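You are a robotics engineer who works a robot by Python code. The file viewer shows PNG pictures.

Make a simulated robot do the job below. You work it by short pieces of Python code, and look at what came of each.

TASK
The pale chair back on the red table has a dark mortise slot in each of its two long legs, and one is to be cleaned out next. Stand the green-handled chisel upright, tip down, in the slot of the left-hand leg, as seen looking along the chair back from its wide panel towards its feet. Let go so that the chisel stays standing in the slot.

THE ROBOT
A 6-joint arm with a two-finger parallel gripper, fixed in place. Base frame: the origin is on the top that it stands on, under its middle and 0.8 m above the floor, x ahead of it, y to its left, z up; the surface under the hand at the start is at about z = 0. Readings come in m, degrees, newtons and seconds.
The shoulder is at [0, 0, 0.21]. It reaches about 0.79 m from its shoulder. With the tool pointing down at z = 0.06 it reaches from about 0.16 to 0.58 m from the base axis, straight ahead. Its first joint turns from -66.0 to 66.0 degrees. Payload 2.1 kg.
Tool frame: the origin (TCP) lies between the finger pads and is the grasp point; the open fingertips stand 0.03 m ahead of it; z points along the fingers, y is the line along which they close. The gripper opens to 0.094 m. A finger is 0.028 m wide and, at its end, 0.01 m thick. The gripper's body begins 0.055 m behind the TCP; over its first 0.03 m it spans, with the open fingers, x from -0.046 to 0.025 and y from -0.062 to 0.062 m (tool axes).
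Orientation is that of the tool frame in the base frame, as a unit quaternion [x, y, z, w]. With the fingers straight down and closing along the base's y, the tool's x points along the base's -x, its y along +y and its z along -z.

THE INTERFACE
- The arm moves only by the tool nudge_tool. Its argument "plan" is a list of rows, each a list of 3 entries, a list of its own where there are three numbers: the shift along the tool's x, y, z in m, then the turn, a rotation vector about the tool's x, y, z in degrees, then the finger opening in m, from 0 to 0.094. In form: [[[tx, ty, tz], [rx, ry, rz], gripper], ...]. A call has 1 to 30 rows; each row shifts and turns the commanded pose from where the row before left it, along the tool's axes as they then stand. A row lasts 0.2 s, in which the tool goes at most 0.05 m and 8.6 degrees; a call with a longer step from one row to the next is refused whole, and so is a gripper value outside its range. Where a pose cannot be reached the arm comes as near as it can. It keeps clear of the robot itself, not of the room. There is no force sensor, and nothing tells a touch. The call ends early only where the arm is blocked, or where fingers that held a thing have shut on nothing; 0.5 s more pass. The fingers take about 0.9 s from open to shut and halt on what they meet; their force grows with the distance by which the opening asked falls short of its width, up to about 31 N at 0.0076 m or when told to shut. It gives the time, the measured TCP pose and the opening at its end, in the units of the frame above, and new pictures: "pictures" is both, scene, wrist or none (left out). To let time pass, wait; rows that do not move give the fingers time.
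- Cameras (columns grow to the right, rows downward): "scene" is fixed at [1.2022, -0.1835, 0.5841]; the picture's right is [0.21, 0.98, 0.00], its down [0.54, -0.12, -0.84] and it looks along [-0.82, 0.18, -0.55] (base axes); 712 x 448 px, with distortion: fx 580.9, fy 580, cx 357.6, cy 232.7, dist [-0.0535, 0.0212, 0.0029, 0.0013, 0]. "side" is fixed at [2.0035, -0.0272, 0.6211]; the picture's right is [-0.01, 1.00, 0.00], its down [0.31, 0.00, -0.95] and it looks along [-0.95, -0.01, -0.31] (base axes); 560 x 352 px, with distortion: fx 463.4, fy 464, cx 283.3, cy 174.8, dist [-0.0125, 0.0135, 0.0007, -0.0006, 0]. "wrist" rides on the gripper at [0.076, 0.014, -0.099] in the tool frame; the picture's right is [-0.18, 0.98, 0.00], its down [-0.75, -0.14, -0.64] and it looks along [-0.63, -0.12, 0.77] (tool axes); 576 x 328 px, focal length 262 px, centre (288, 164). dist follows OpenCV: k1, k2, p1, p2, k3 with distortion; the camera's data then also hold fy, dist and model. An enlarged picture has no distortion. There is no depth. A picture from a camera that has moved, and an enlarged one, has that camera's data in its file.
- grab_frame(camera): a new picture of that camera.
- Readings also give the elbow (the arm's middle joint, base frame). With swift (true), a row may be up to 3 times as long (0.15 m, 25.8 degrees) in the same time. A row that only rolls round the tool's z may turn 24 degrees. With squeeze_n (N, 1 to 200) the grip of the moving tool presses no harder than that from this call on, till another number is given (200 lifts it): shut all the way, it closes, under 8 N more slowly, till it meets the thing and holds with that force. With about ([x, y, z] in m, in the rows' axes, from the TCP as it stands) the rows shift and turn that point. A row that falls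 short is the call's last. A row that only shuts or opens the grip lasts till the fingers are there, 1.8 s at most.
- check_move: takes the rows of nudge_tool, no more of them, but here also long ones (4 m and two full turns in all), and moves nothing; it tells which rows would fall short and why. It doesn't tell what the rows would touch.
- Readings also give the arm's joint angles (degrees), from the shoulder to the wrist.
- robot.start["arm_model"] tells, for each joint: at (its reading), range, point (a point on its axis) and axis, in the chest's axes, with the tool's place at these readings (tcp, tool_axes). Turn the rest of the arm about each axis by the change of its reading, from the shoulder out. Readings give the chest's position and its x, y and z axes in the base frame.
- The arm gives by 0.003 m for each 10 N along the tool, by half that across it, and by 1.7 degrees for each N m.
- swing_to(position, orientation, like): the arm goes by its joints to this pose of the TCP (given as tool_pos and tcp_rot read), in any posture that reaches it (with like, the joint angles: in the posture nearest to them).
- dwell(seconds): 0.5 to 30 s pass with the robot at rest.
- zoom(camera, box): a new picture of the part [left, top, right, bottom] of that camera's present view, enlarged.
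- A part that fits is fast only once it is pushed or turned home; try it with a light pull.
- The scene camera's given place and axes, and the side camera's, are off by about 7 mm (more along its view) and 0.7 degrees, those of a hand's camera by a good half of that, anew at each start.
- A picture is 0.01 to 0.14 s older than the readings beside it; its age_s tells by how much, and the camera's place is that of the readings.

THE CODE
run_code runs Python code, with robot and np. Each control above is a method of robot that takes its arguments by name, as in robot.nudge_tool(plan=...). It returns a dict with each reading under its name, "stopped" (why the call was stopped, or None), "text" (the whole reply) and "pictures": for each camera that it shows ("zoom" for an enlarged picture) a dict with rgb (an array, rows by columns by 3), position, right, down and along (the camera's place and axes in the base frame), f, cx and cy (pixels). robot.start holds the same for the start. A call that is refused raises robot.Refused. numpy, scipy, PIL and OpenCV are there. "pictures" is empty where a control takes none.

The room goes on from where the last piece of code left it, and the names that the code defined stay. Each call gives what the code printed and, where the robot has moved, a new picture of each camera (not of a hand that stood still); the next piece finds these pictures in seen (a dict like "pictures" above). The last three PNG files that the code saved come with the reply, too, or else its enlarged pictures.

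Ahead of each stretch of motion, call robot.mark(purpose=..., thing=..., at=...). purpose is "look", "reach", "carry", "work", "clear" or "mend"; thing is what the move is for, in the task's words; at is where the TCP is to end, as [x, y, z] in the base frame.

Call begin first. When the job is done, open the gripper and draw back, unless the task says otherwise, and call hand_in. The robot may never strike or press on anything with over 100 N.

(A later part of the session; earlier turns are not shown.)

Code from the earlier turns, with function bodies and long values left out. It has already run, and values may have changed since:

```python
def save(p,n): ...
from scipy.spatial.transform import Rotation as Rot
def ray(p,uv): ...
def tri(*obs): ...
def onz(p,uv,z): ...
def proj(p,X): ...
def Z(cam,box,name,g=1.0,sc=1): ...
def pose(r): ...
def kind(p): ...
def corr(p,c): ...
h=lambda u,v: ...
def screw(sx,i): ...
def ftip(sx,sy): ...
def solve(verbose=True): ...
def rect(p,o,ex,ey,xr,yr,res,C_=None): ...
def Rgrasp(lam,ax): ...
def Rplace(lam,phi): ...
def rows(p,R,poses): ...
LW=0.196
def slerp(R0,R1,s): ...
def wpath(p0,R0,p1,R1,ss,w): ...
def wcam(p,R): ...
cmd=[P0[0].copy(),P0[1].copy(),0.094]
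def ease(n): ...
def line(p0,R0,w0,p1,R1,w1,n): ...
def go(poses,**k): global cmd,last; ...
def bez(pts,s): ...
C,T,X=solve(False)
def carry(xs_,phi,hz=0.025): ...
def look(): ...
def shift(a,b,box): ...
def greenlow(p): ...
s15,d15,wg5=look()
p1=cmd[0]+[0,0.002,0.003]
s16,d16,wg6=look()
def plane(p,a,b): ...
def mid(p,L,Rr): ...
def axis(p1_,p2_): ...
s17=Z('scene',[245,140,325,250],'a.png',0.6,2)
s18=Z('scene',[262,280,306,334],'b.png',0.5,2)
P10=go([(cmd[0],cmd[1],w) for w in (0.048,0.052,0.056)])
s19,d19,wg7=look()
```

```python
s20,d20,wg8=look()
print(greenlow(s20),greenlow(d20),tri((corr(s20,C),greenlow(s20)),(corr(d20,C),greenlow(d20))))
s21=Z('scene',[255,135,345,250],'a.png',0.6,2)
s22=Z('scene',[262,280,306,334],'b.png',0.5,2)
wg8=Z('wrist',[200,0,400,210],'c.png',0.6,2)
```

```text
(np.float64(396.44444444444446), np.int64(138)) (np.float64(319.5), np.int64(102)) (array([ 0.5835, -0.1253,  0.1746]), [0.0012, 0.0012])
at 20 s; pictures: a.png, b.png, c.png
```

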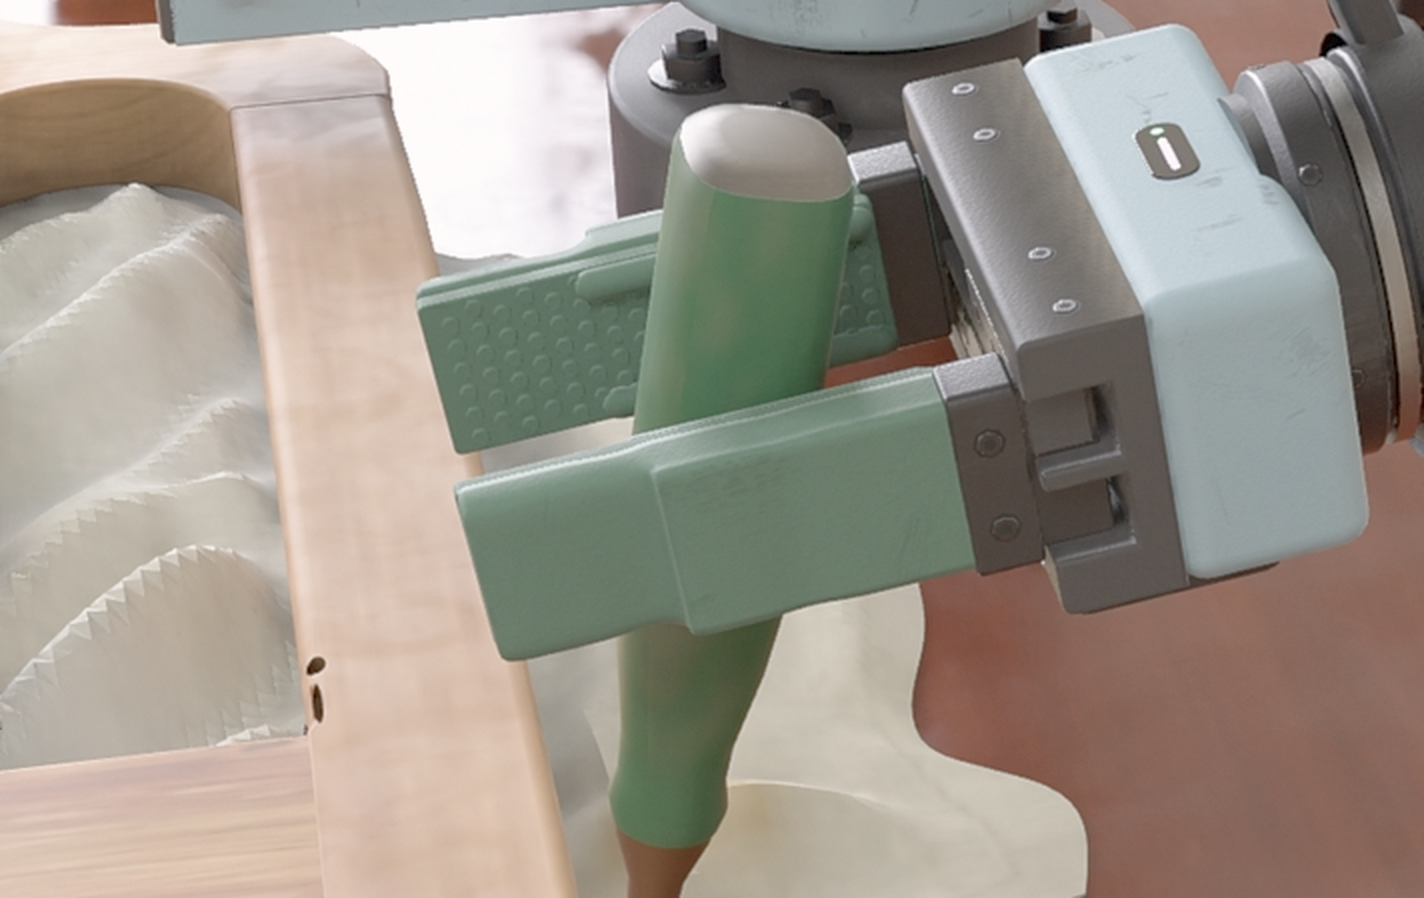

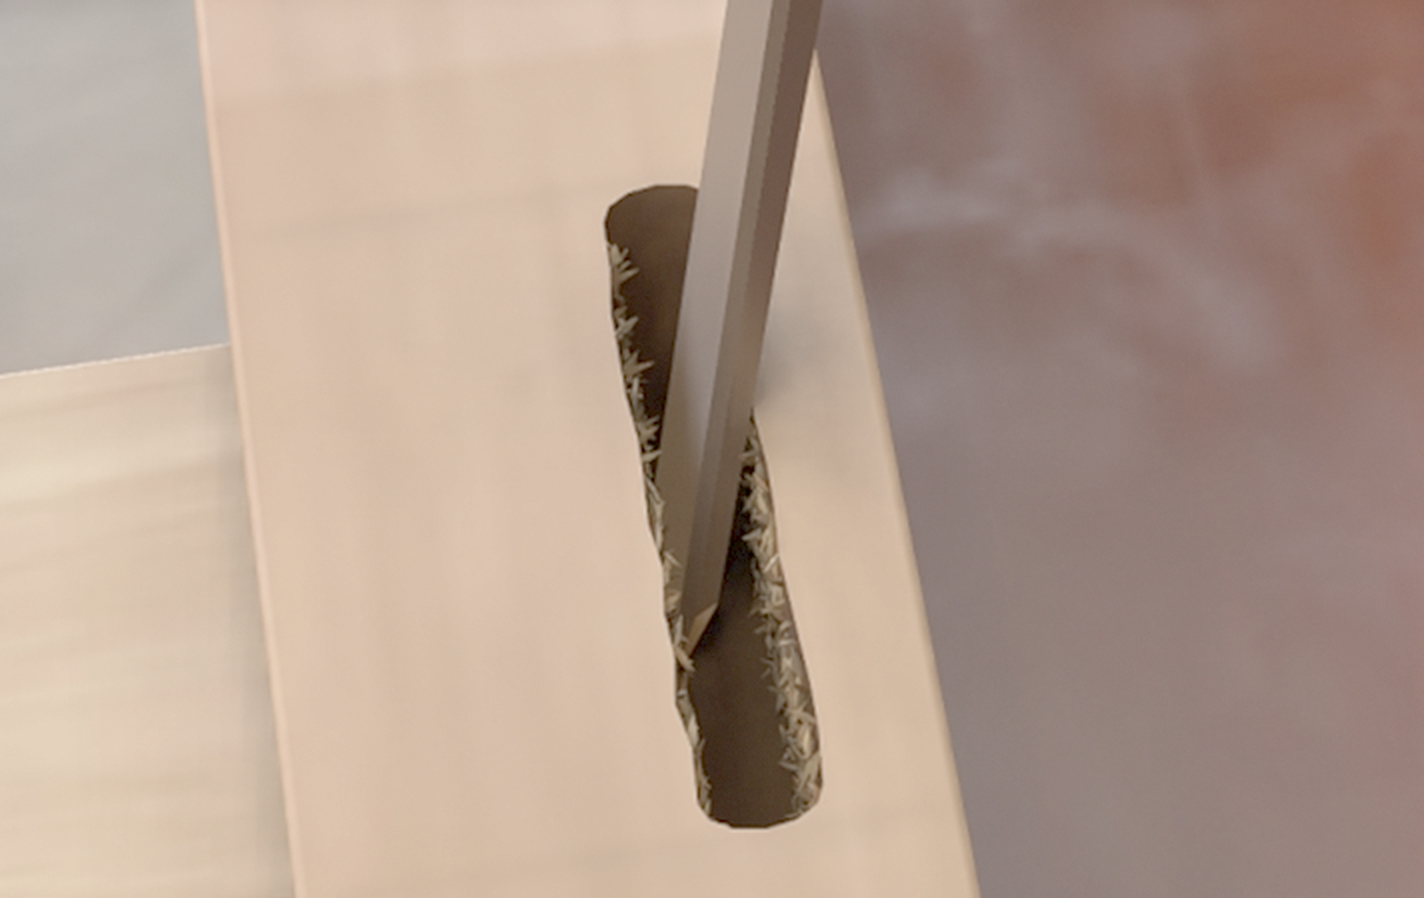

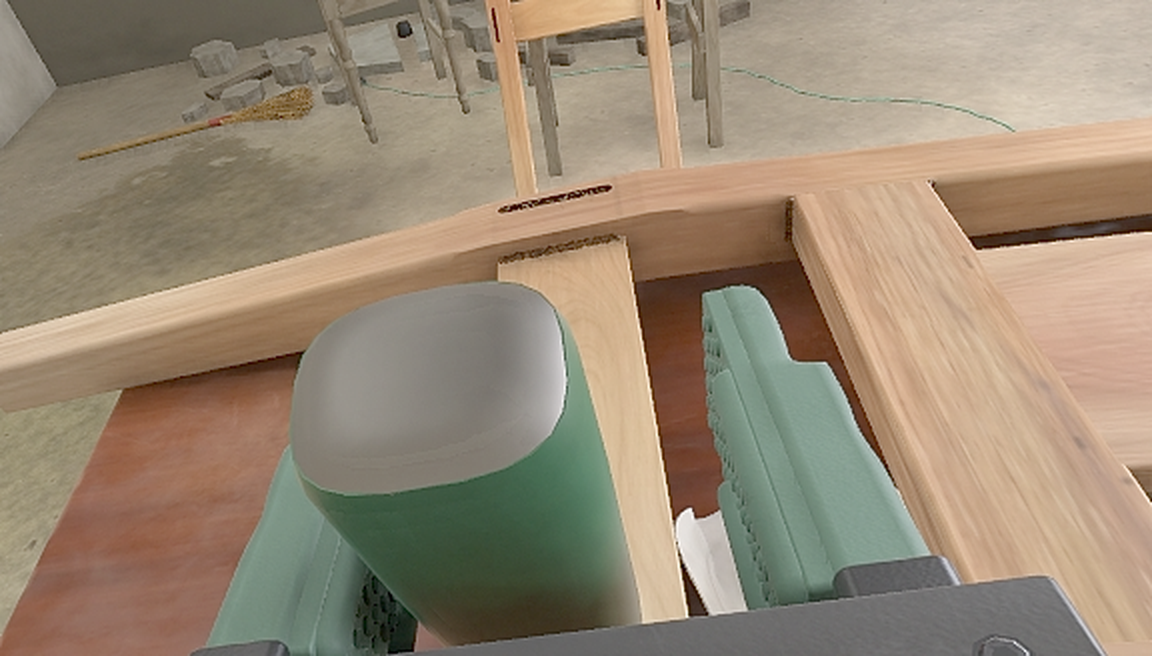

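```python
print('now',axis(mid(wg8,(h(298,485),h(440,641)),(h(578,360),h(641,621))),plane(s21,h(766,150),h(668,810))))
cap=tri((corr(wg8,C),h(432,388)),(corr(s21,C),h(766,152)));print('cap',cap)
print('cap before',tri((corr(wg6,C),h(432,135)),(corr(s17,C),h(636,120))))
print('tip corner',onz(corr(s22,C),h(686,663),0.0455),'before',onz(corr(s18,C),h(722,669),0.0455))
q=corr(s21,C)
for uv in [(698,165),(840,190),(630,800),(725,810)]: pass
d21=Z('side',[225,125,295,210],'a.png',0.6,2)
print('finger inner faces x',(P10[0]+P10[1]@[0.014,-0.0279,-0.02]).round(4),(P10[0]+P10[1]@[0.014,0.0279,-0.02]).round(4))
w10=Z('wrist',[195,150,285,220],'b.png',0.45,2)
```

```text
now (array([ 2.49, 10.34]), array([ 0.5726, -0.1499,  0.046 ]), array([ 0.5815, -0.1127,  0.25  ]))
cap (array([ 0.5795, -0.102 ,  0.292 ]), [0.0025, 0.0025])
cap before (array([ 0.581 , -0.1406,  0.2992]), [0.0007, 0.0007])
tip corner [ 0.5792 -0.151   0.0455] before [ 0.5806 -0.1481  0.0455]
finger inner faces x [ 0.6007 -0.1075  0.2642] [ 0.5449 -0.1081  0.2644]
at 20 s; pictures: a.png, b.png
```

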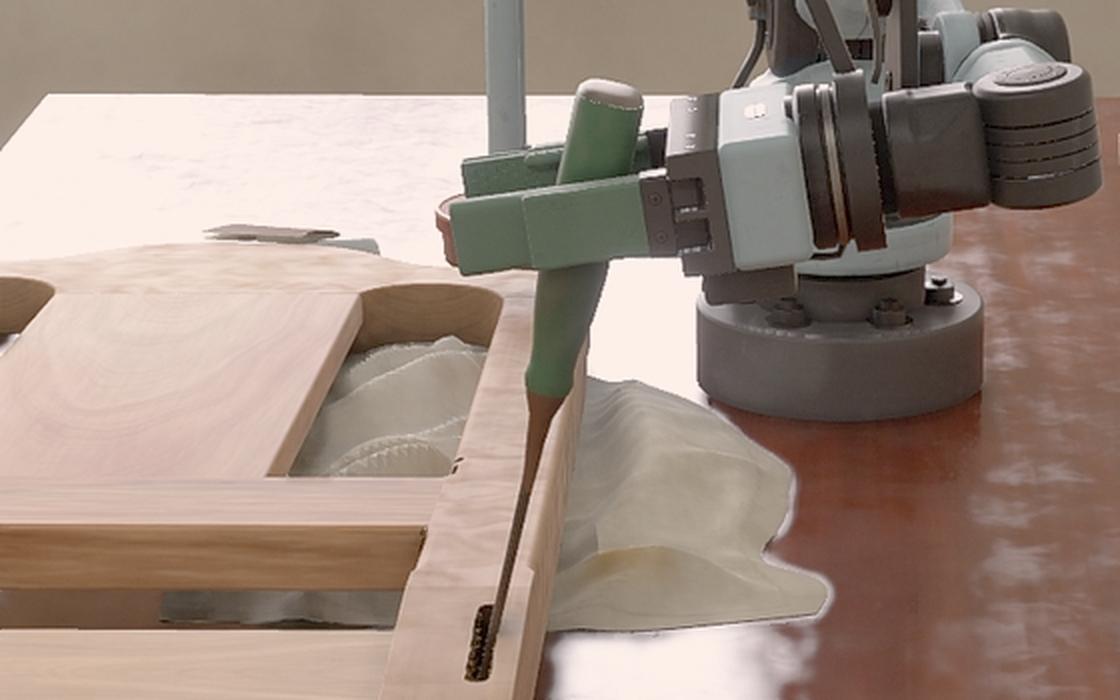

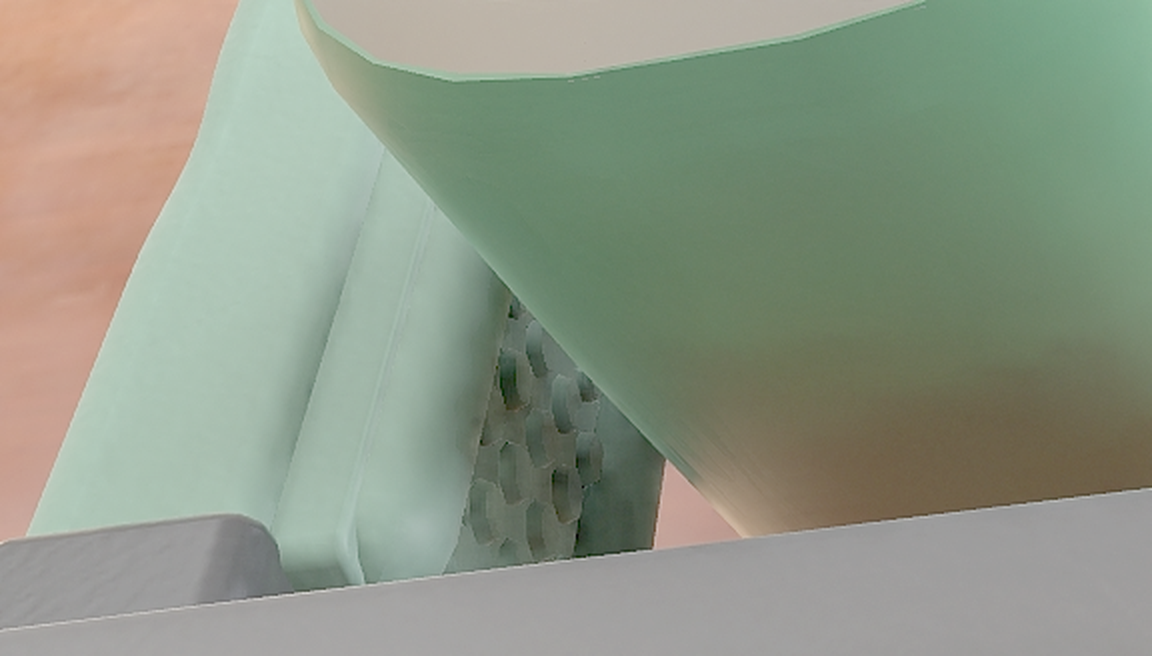

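```python
r=robot.dwell(seconds=4);print(r['t'])
wg9=Z('wrist',[200,0,400,210],'c.png',0.6,2)
s23=Z('scene',[255,135,345,250],'a.png',0.6,2)
s24=Z('scene',[262,280,306,334],'b.png',0.5,2)
print(shift(wg8,wg9,(200,200,300,260)),shift(s21,s23,(345,60,420,110)),shift(s22,s24,(345,280,365,330)))
```

```text
24.3
(0, 2) (26, 3) (-1, 0)
at 24 s; pictures: scene, wrist, side, c.png, a.png, b.png
```

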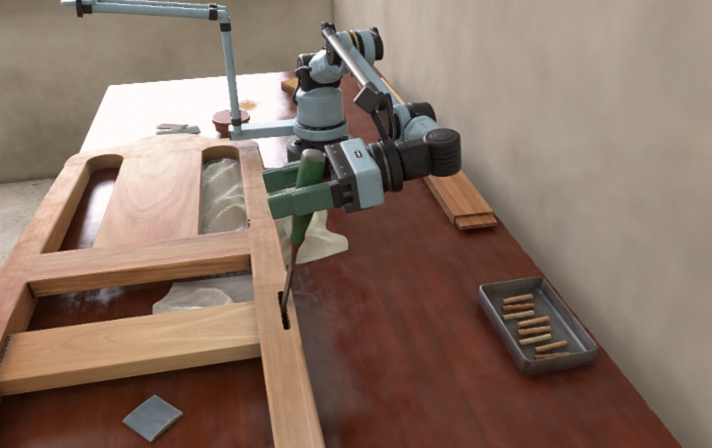

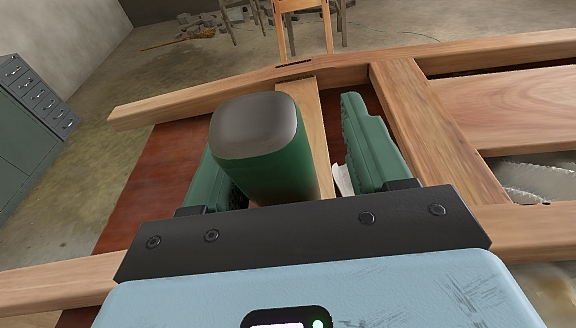

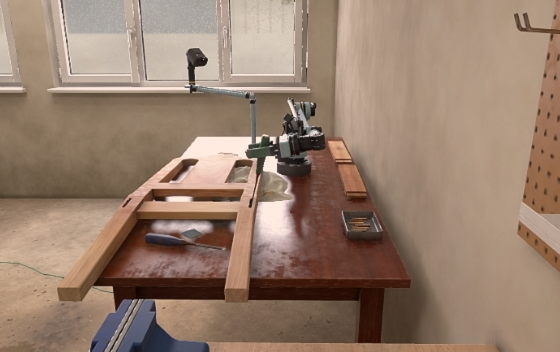

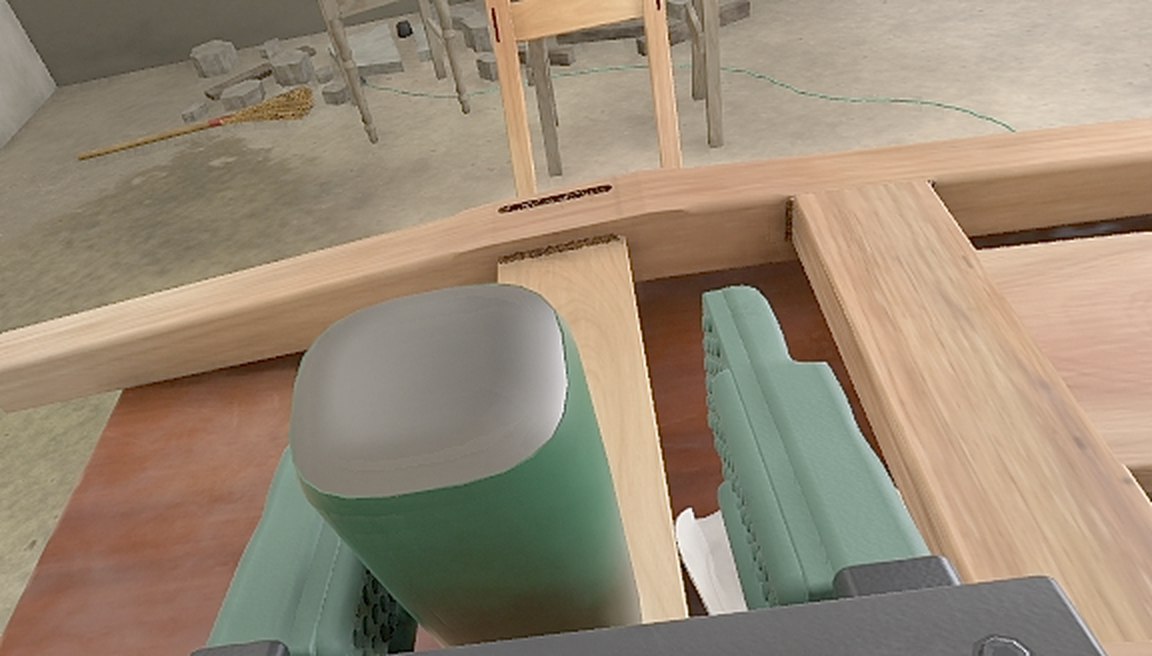

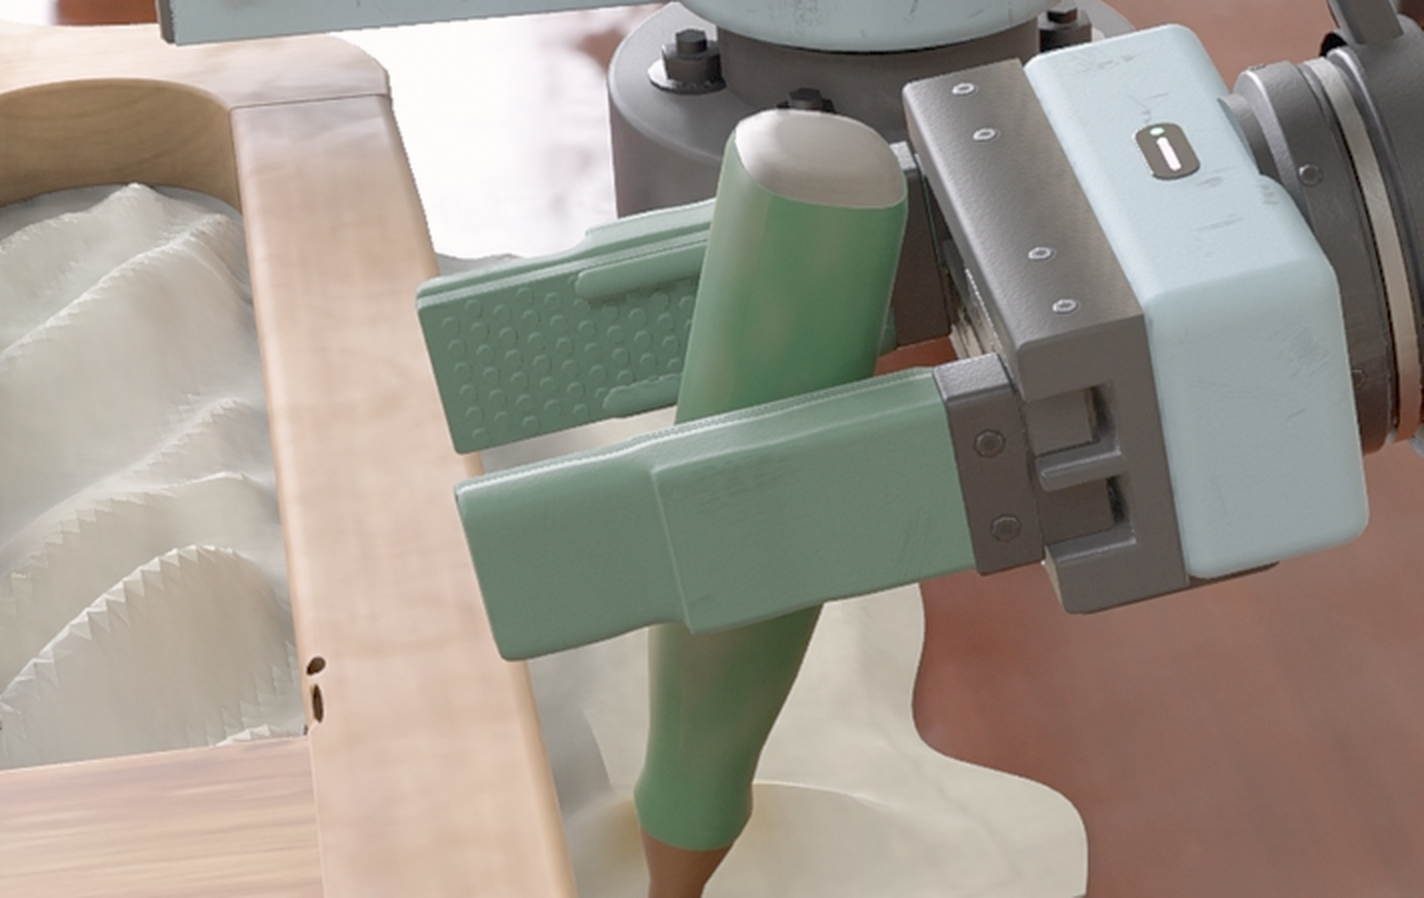

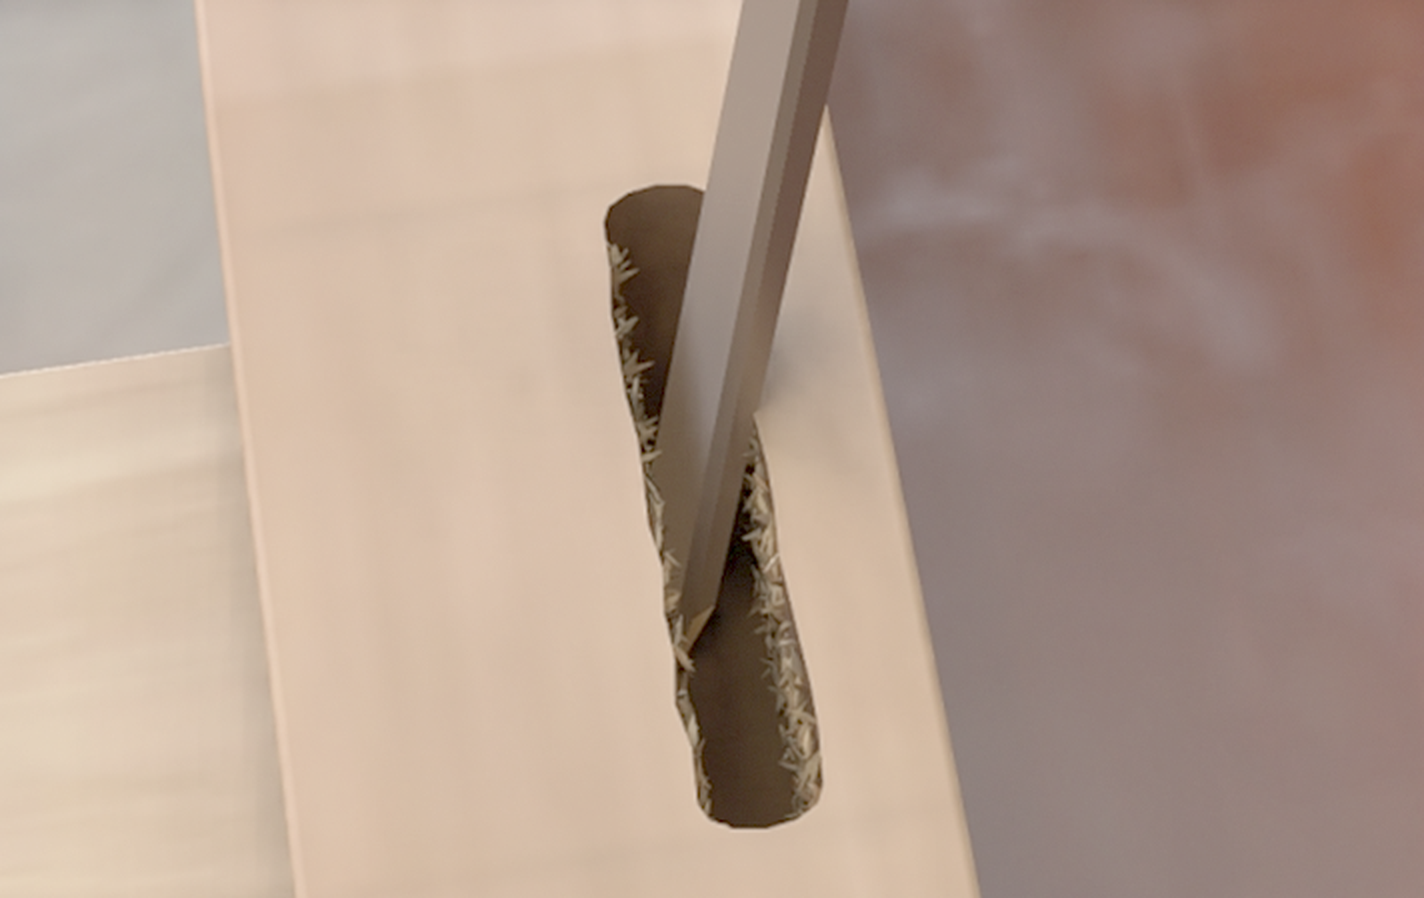

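```python
print('now',axis(mid(wg9,(h(298,488),h(439,641)),(h(578,360),h(641,621))),plane(s23,h(819,158),h(694,810))))
cap=tri((corr(wg9,C),h(430,391)),(corr(s23,C),h(819,160)));print('cap',cap)
d24=Z('side',[225,125,295,210],'a.png',0.6,2)
s25,d25,_=look()
print(greenlow(s25),greenlow(d25),tri((corr(s25,C),greenlow(s25)),(corr(d25,C),greenlow(d25))))
v=cap[0]-[0.5695,-0.151,0.0457];print(np.degrees(np.arctan2(v[:2],v[2])),np.linalg.norm(v))
d24=Z('side',[225,125,295,210],'c.png',0.6,2)
```

```text
now (array([ 1.7 , 12.38]), array([ 0.5725, -0.1499,  0.046 ]), array([ 0.5785, -0.1051,  0.25  ]))
cap (array([ 0.5798, -0.0962,  0.2926]), [0.0006, 0.0006])
(np.float64(407.2916666666667), np.int64(139)) (np.float64(318.6), np.int64(102)) (array([ 0.5918, -0.1235,  0.1781]), [0.0007, 0.0007])
[ 2.38883976 12.51406419] 0.25311803570666397
at 24 s; pictures: a.png, b.png, c.png
```

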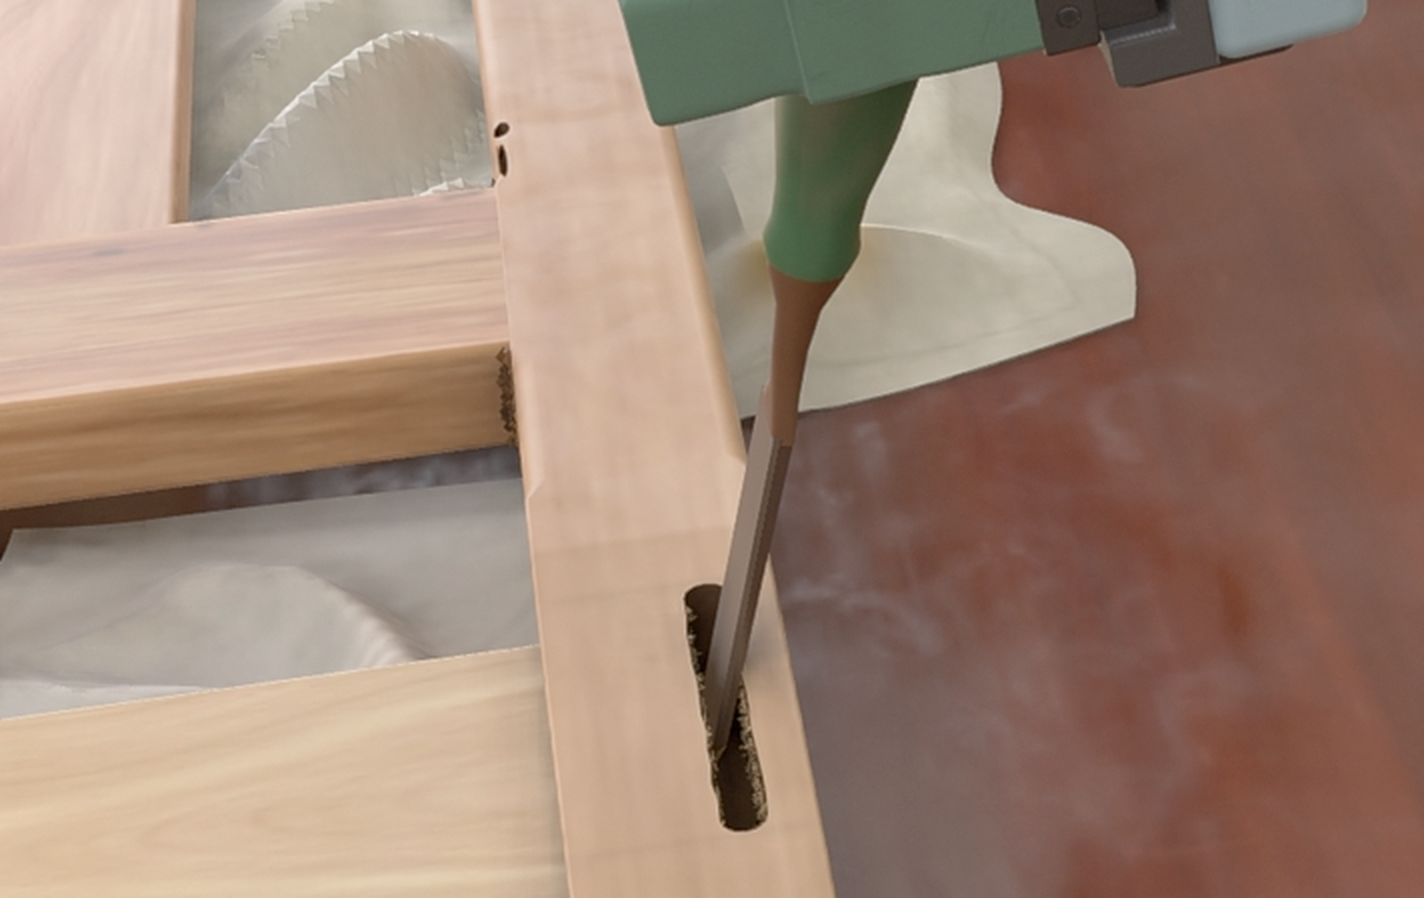

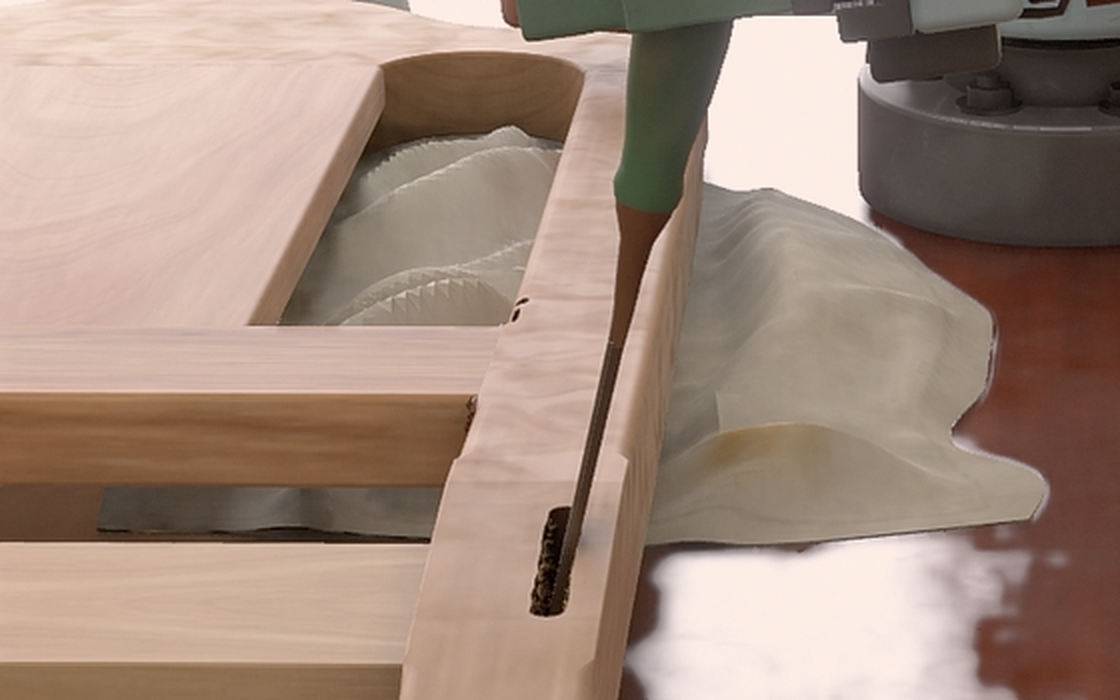

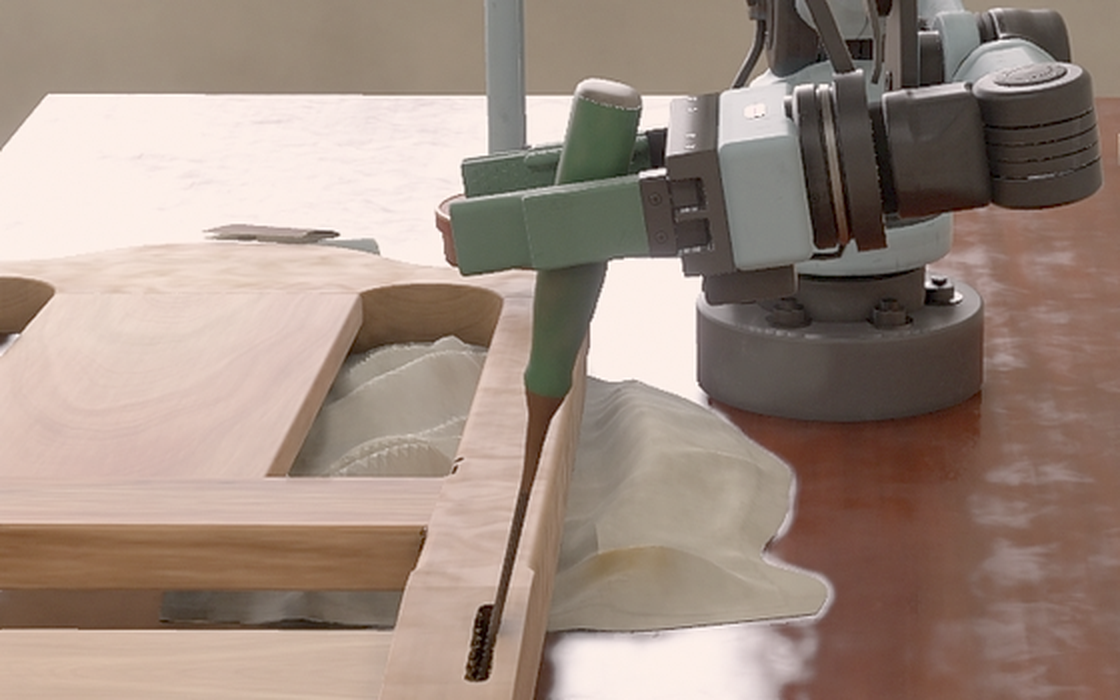

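```python
Rn=Rot.from_rotvec([0,1.4,0],degrees=True).as_matrix()@cmd[1]
pn=cmd[0]+[0.0053,0,0]
robot.mark(purpose='mend',thing='green-handled chisel',at=[float(v) for v in pn])
P11=go(line(*cmd,pn,Rn,0.046,2)+[(pn,Rn,0.0)])
wg10=Z('wrist',[200,0,400,210],'c.png',0.6,2)
s26=Z('scene',[255,135,345,250],'a.png',0.6,2)
s27=Z('scene',[262,280,306,334],'b.png',0.5,2)
print(shift(s23,s26,(372,63,447,113)),shift(s24,s27,(345,280,365,330)))
```

```text
t: 25.6
tool_pos: [0.5791, -0.1244, 0.248]
tcp_rot: [0.543, -0.524, 0.459, 0.469]
width: 0.0349
joint angles: [-6.8, 68.4, 0.0, 96.1, -81.9, 96.4, -90.8]
elbow: [0.2301, 0.0275, 0.3027]
joints allow a turn about the tool's z of: [260.0, -80.0]
chest position: [0.0001, 0.0007, 0.2099]
chest axes: [[1.0, 0.0, 0.0], [0.0, 1.0, 0.0], [0.0, 0.0, 1.0]]
stopped None err [-0.0001 -0.0008 -0.0008] [-0.23  0.22  0.14]
(-1, -2) (0, 0)
at 26 s; pictures: scene, wrist, side, c.png, a.png, b.png
```

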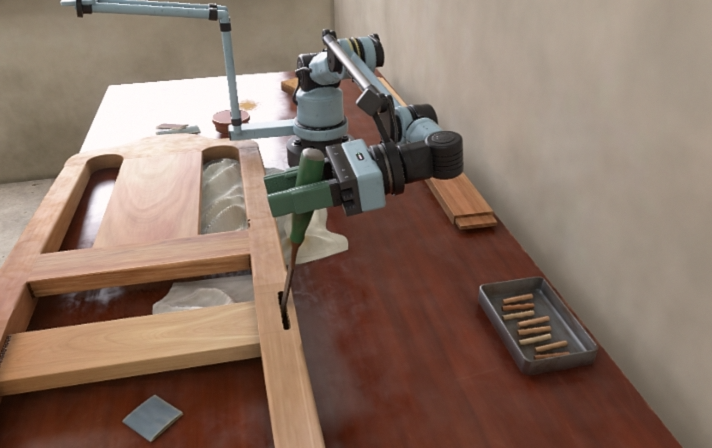

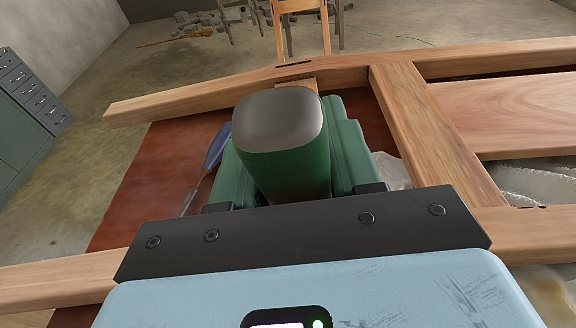

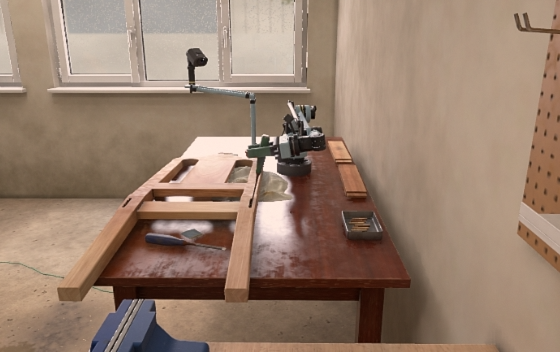

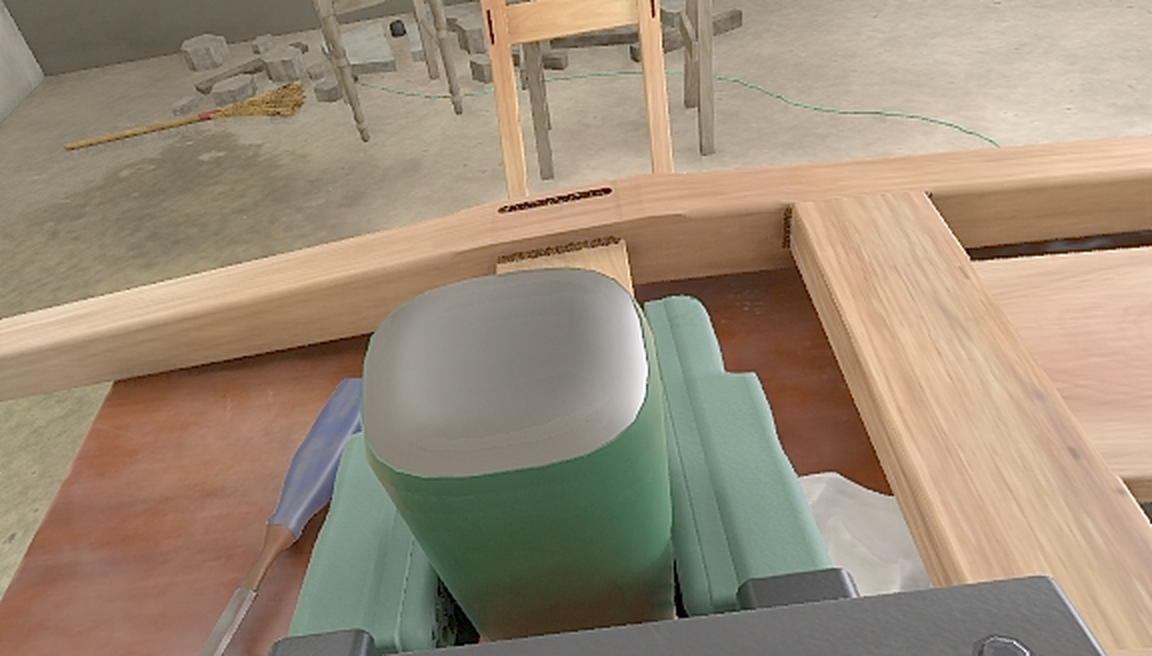

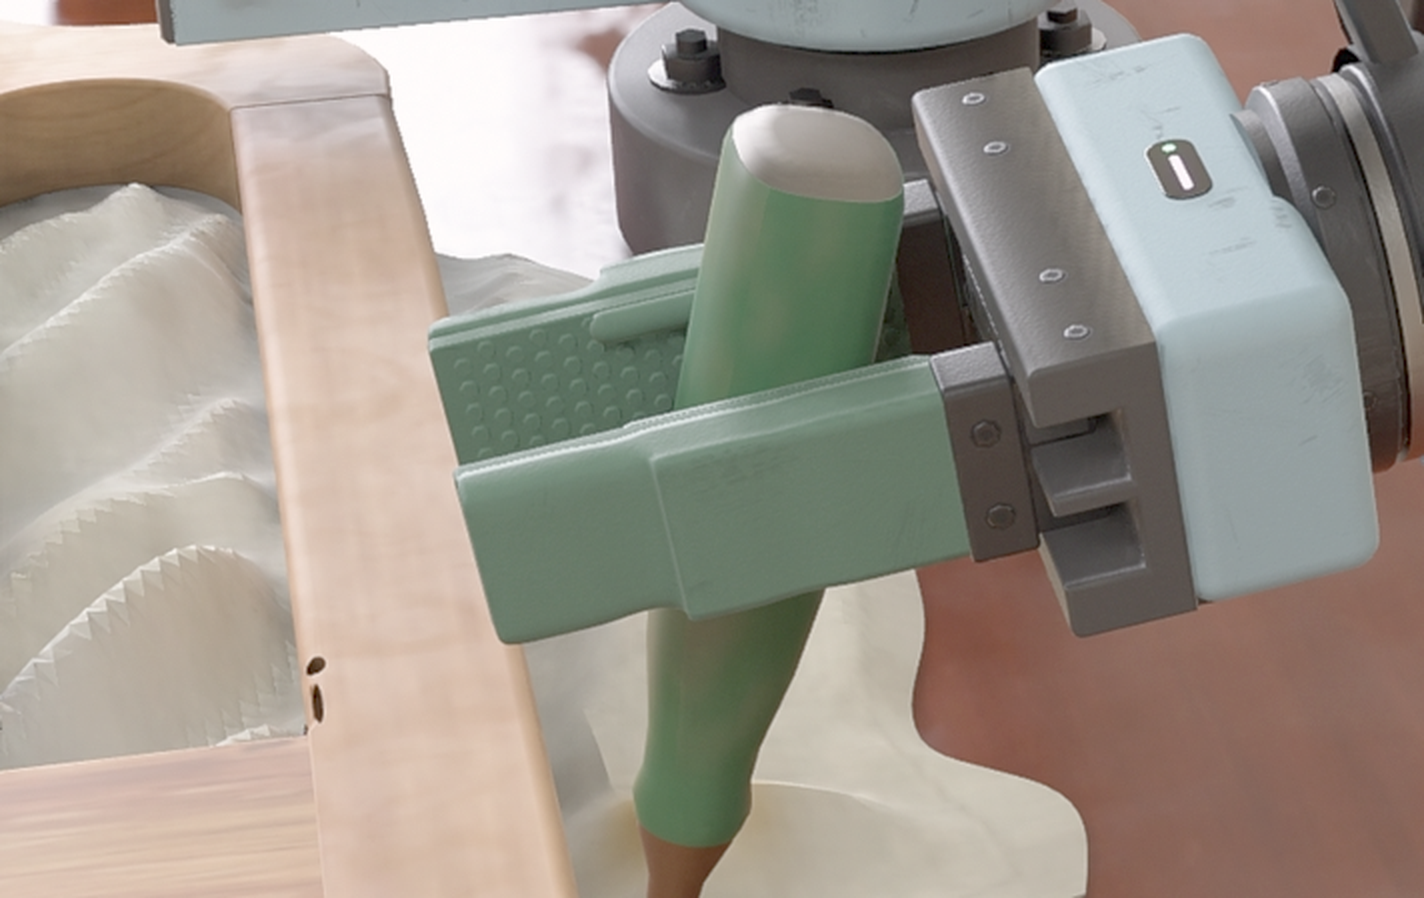

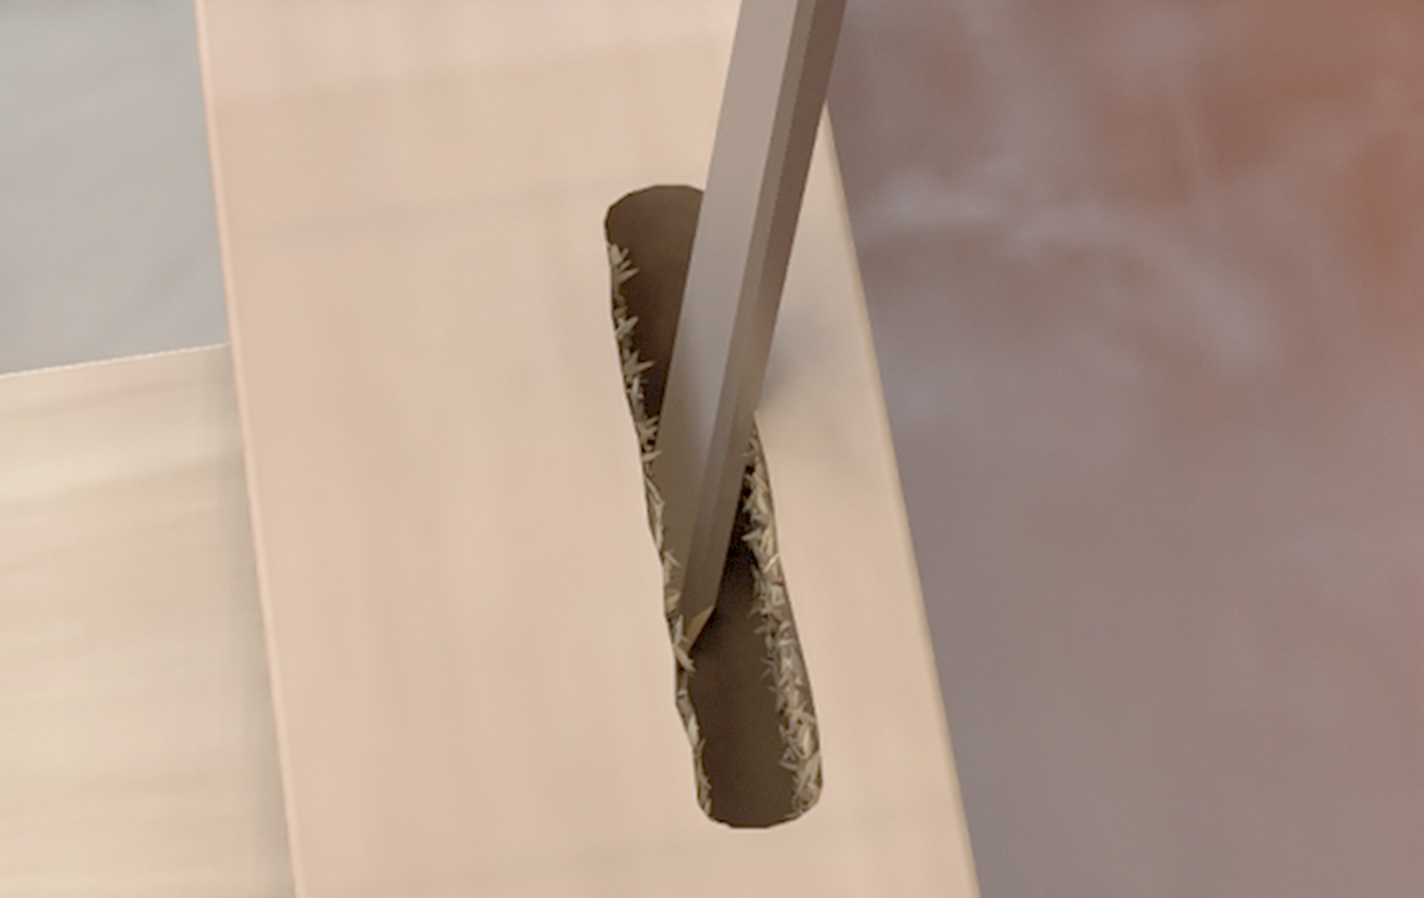

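```python
piv=np.array([0.57,-0.1433,0.073]);p0,R0=cmd[0].copy(),cmd[1].copy()
poses=[]
for i,s in enumerate(np.r_[0,ease(7)]):
    Q=Rot.from_rotvec([11.2*s,0,0],degrees=True).as_matrix()
    poses.append((piv+Q@(p0-piv)+[0,0.0008*s,0.002+0.002*s],Q@R0,0.0))
print(poses[-1][0],np.linalg.norm(poses[-1][0]-LW*poses[-1][1][:,2]-[0,0,.21]))
ck=robot.check_move(plan=rows(cmd[0],cmd[1],poses))['text'];print(ck)
if ck.startswith('every'):
    robot.mark(purpose='mend',thing='green-handled chisel',at=[float(v) for v in poses[-1][0]])
    P12=go(poses)
    def look2():
        return Z('wrist',[200,0,400,210],'x.png',0.6,2),Z('scene',[245,135,335,250],'a.png',0.6,2),Z('scene',[262,280,306,334],'b.png',0.5,2),Z('side',[225,125,295,210],'c.png',0.6,2)
    wg11,s28,s29,d29=look2()
```

```text
[ 0.57919477 -0.15734372  0.25325296] 0.588899992410955
every row is in reach
t: 27.7
tool_pos: [0.5784, -0.1587, 0.2517]
tcp_rot: [0.585, -0.568, 0.404, 0.413]
width: 0.0349
joint angles: [-2.6, 65.8, 0.0, 88.8, -70.6, 92.2, -90.7]
elbow: [0.2302, 0.0097, 0.3106]
joints allow a turn about the tool's z of: [260.0, -80.0]
chest position: [0.0001, 0.0007, 0.2099]
chest axes: [[1.0, 0.0, 0.0], [0.0, 1.0, 0.0], [0.0, 0.0, 1.0]]
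stopped None err [-0.0008 -0.0014 -0.0016] [-0.05  0.12 -0.06]
at 28 s; pictures: scene, wrist, side, a.png, b.png, c.png
```

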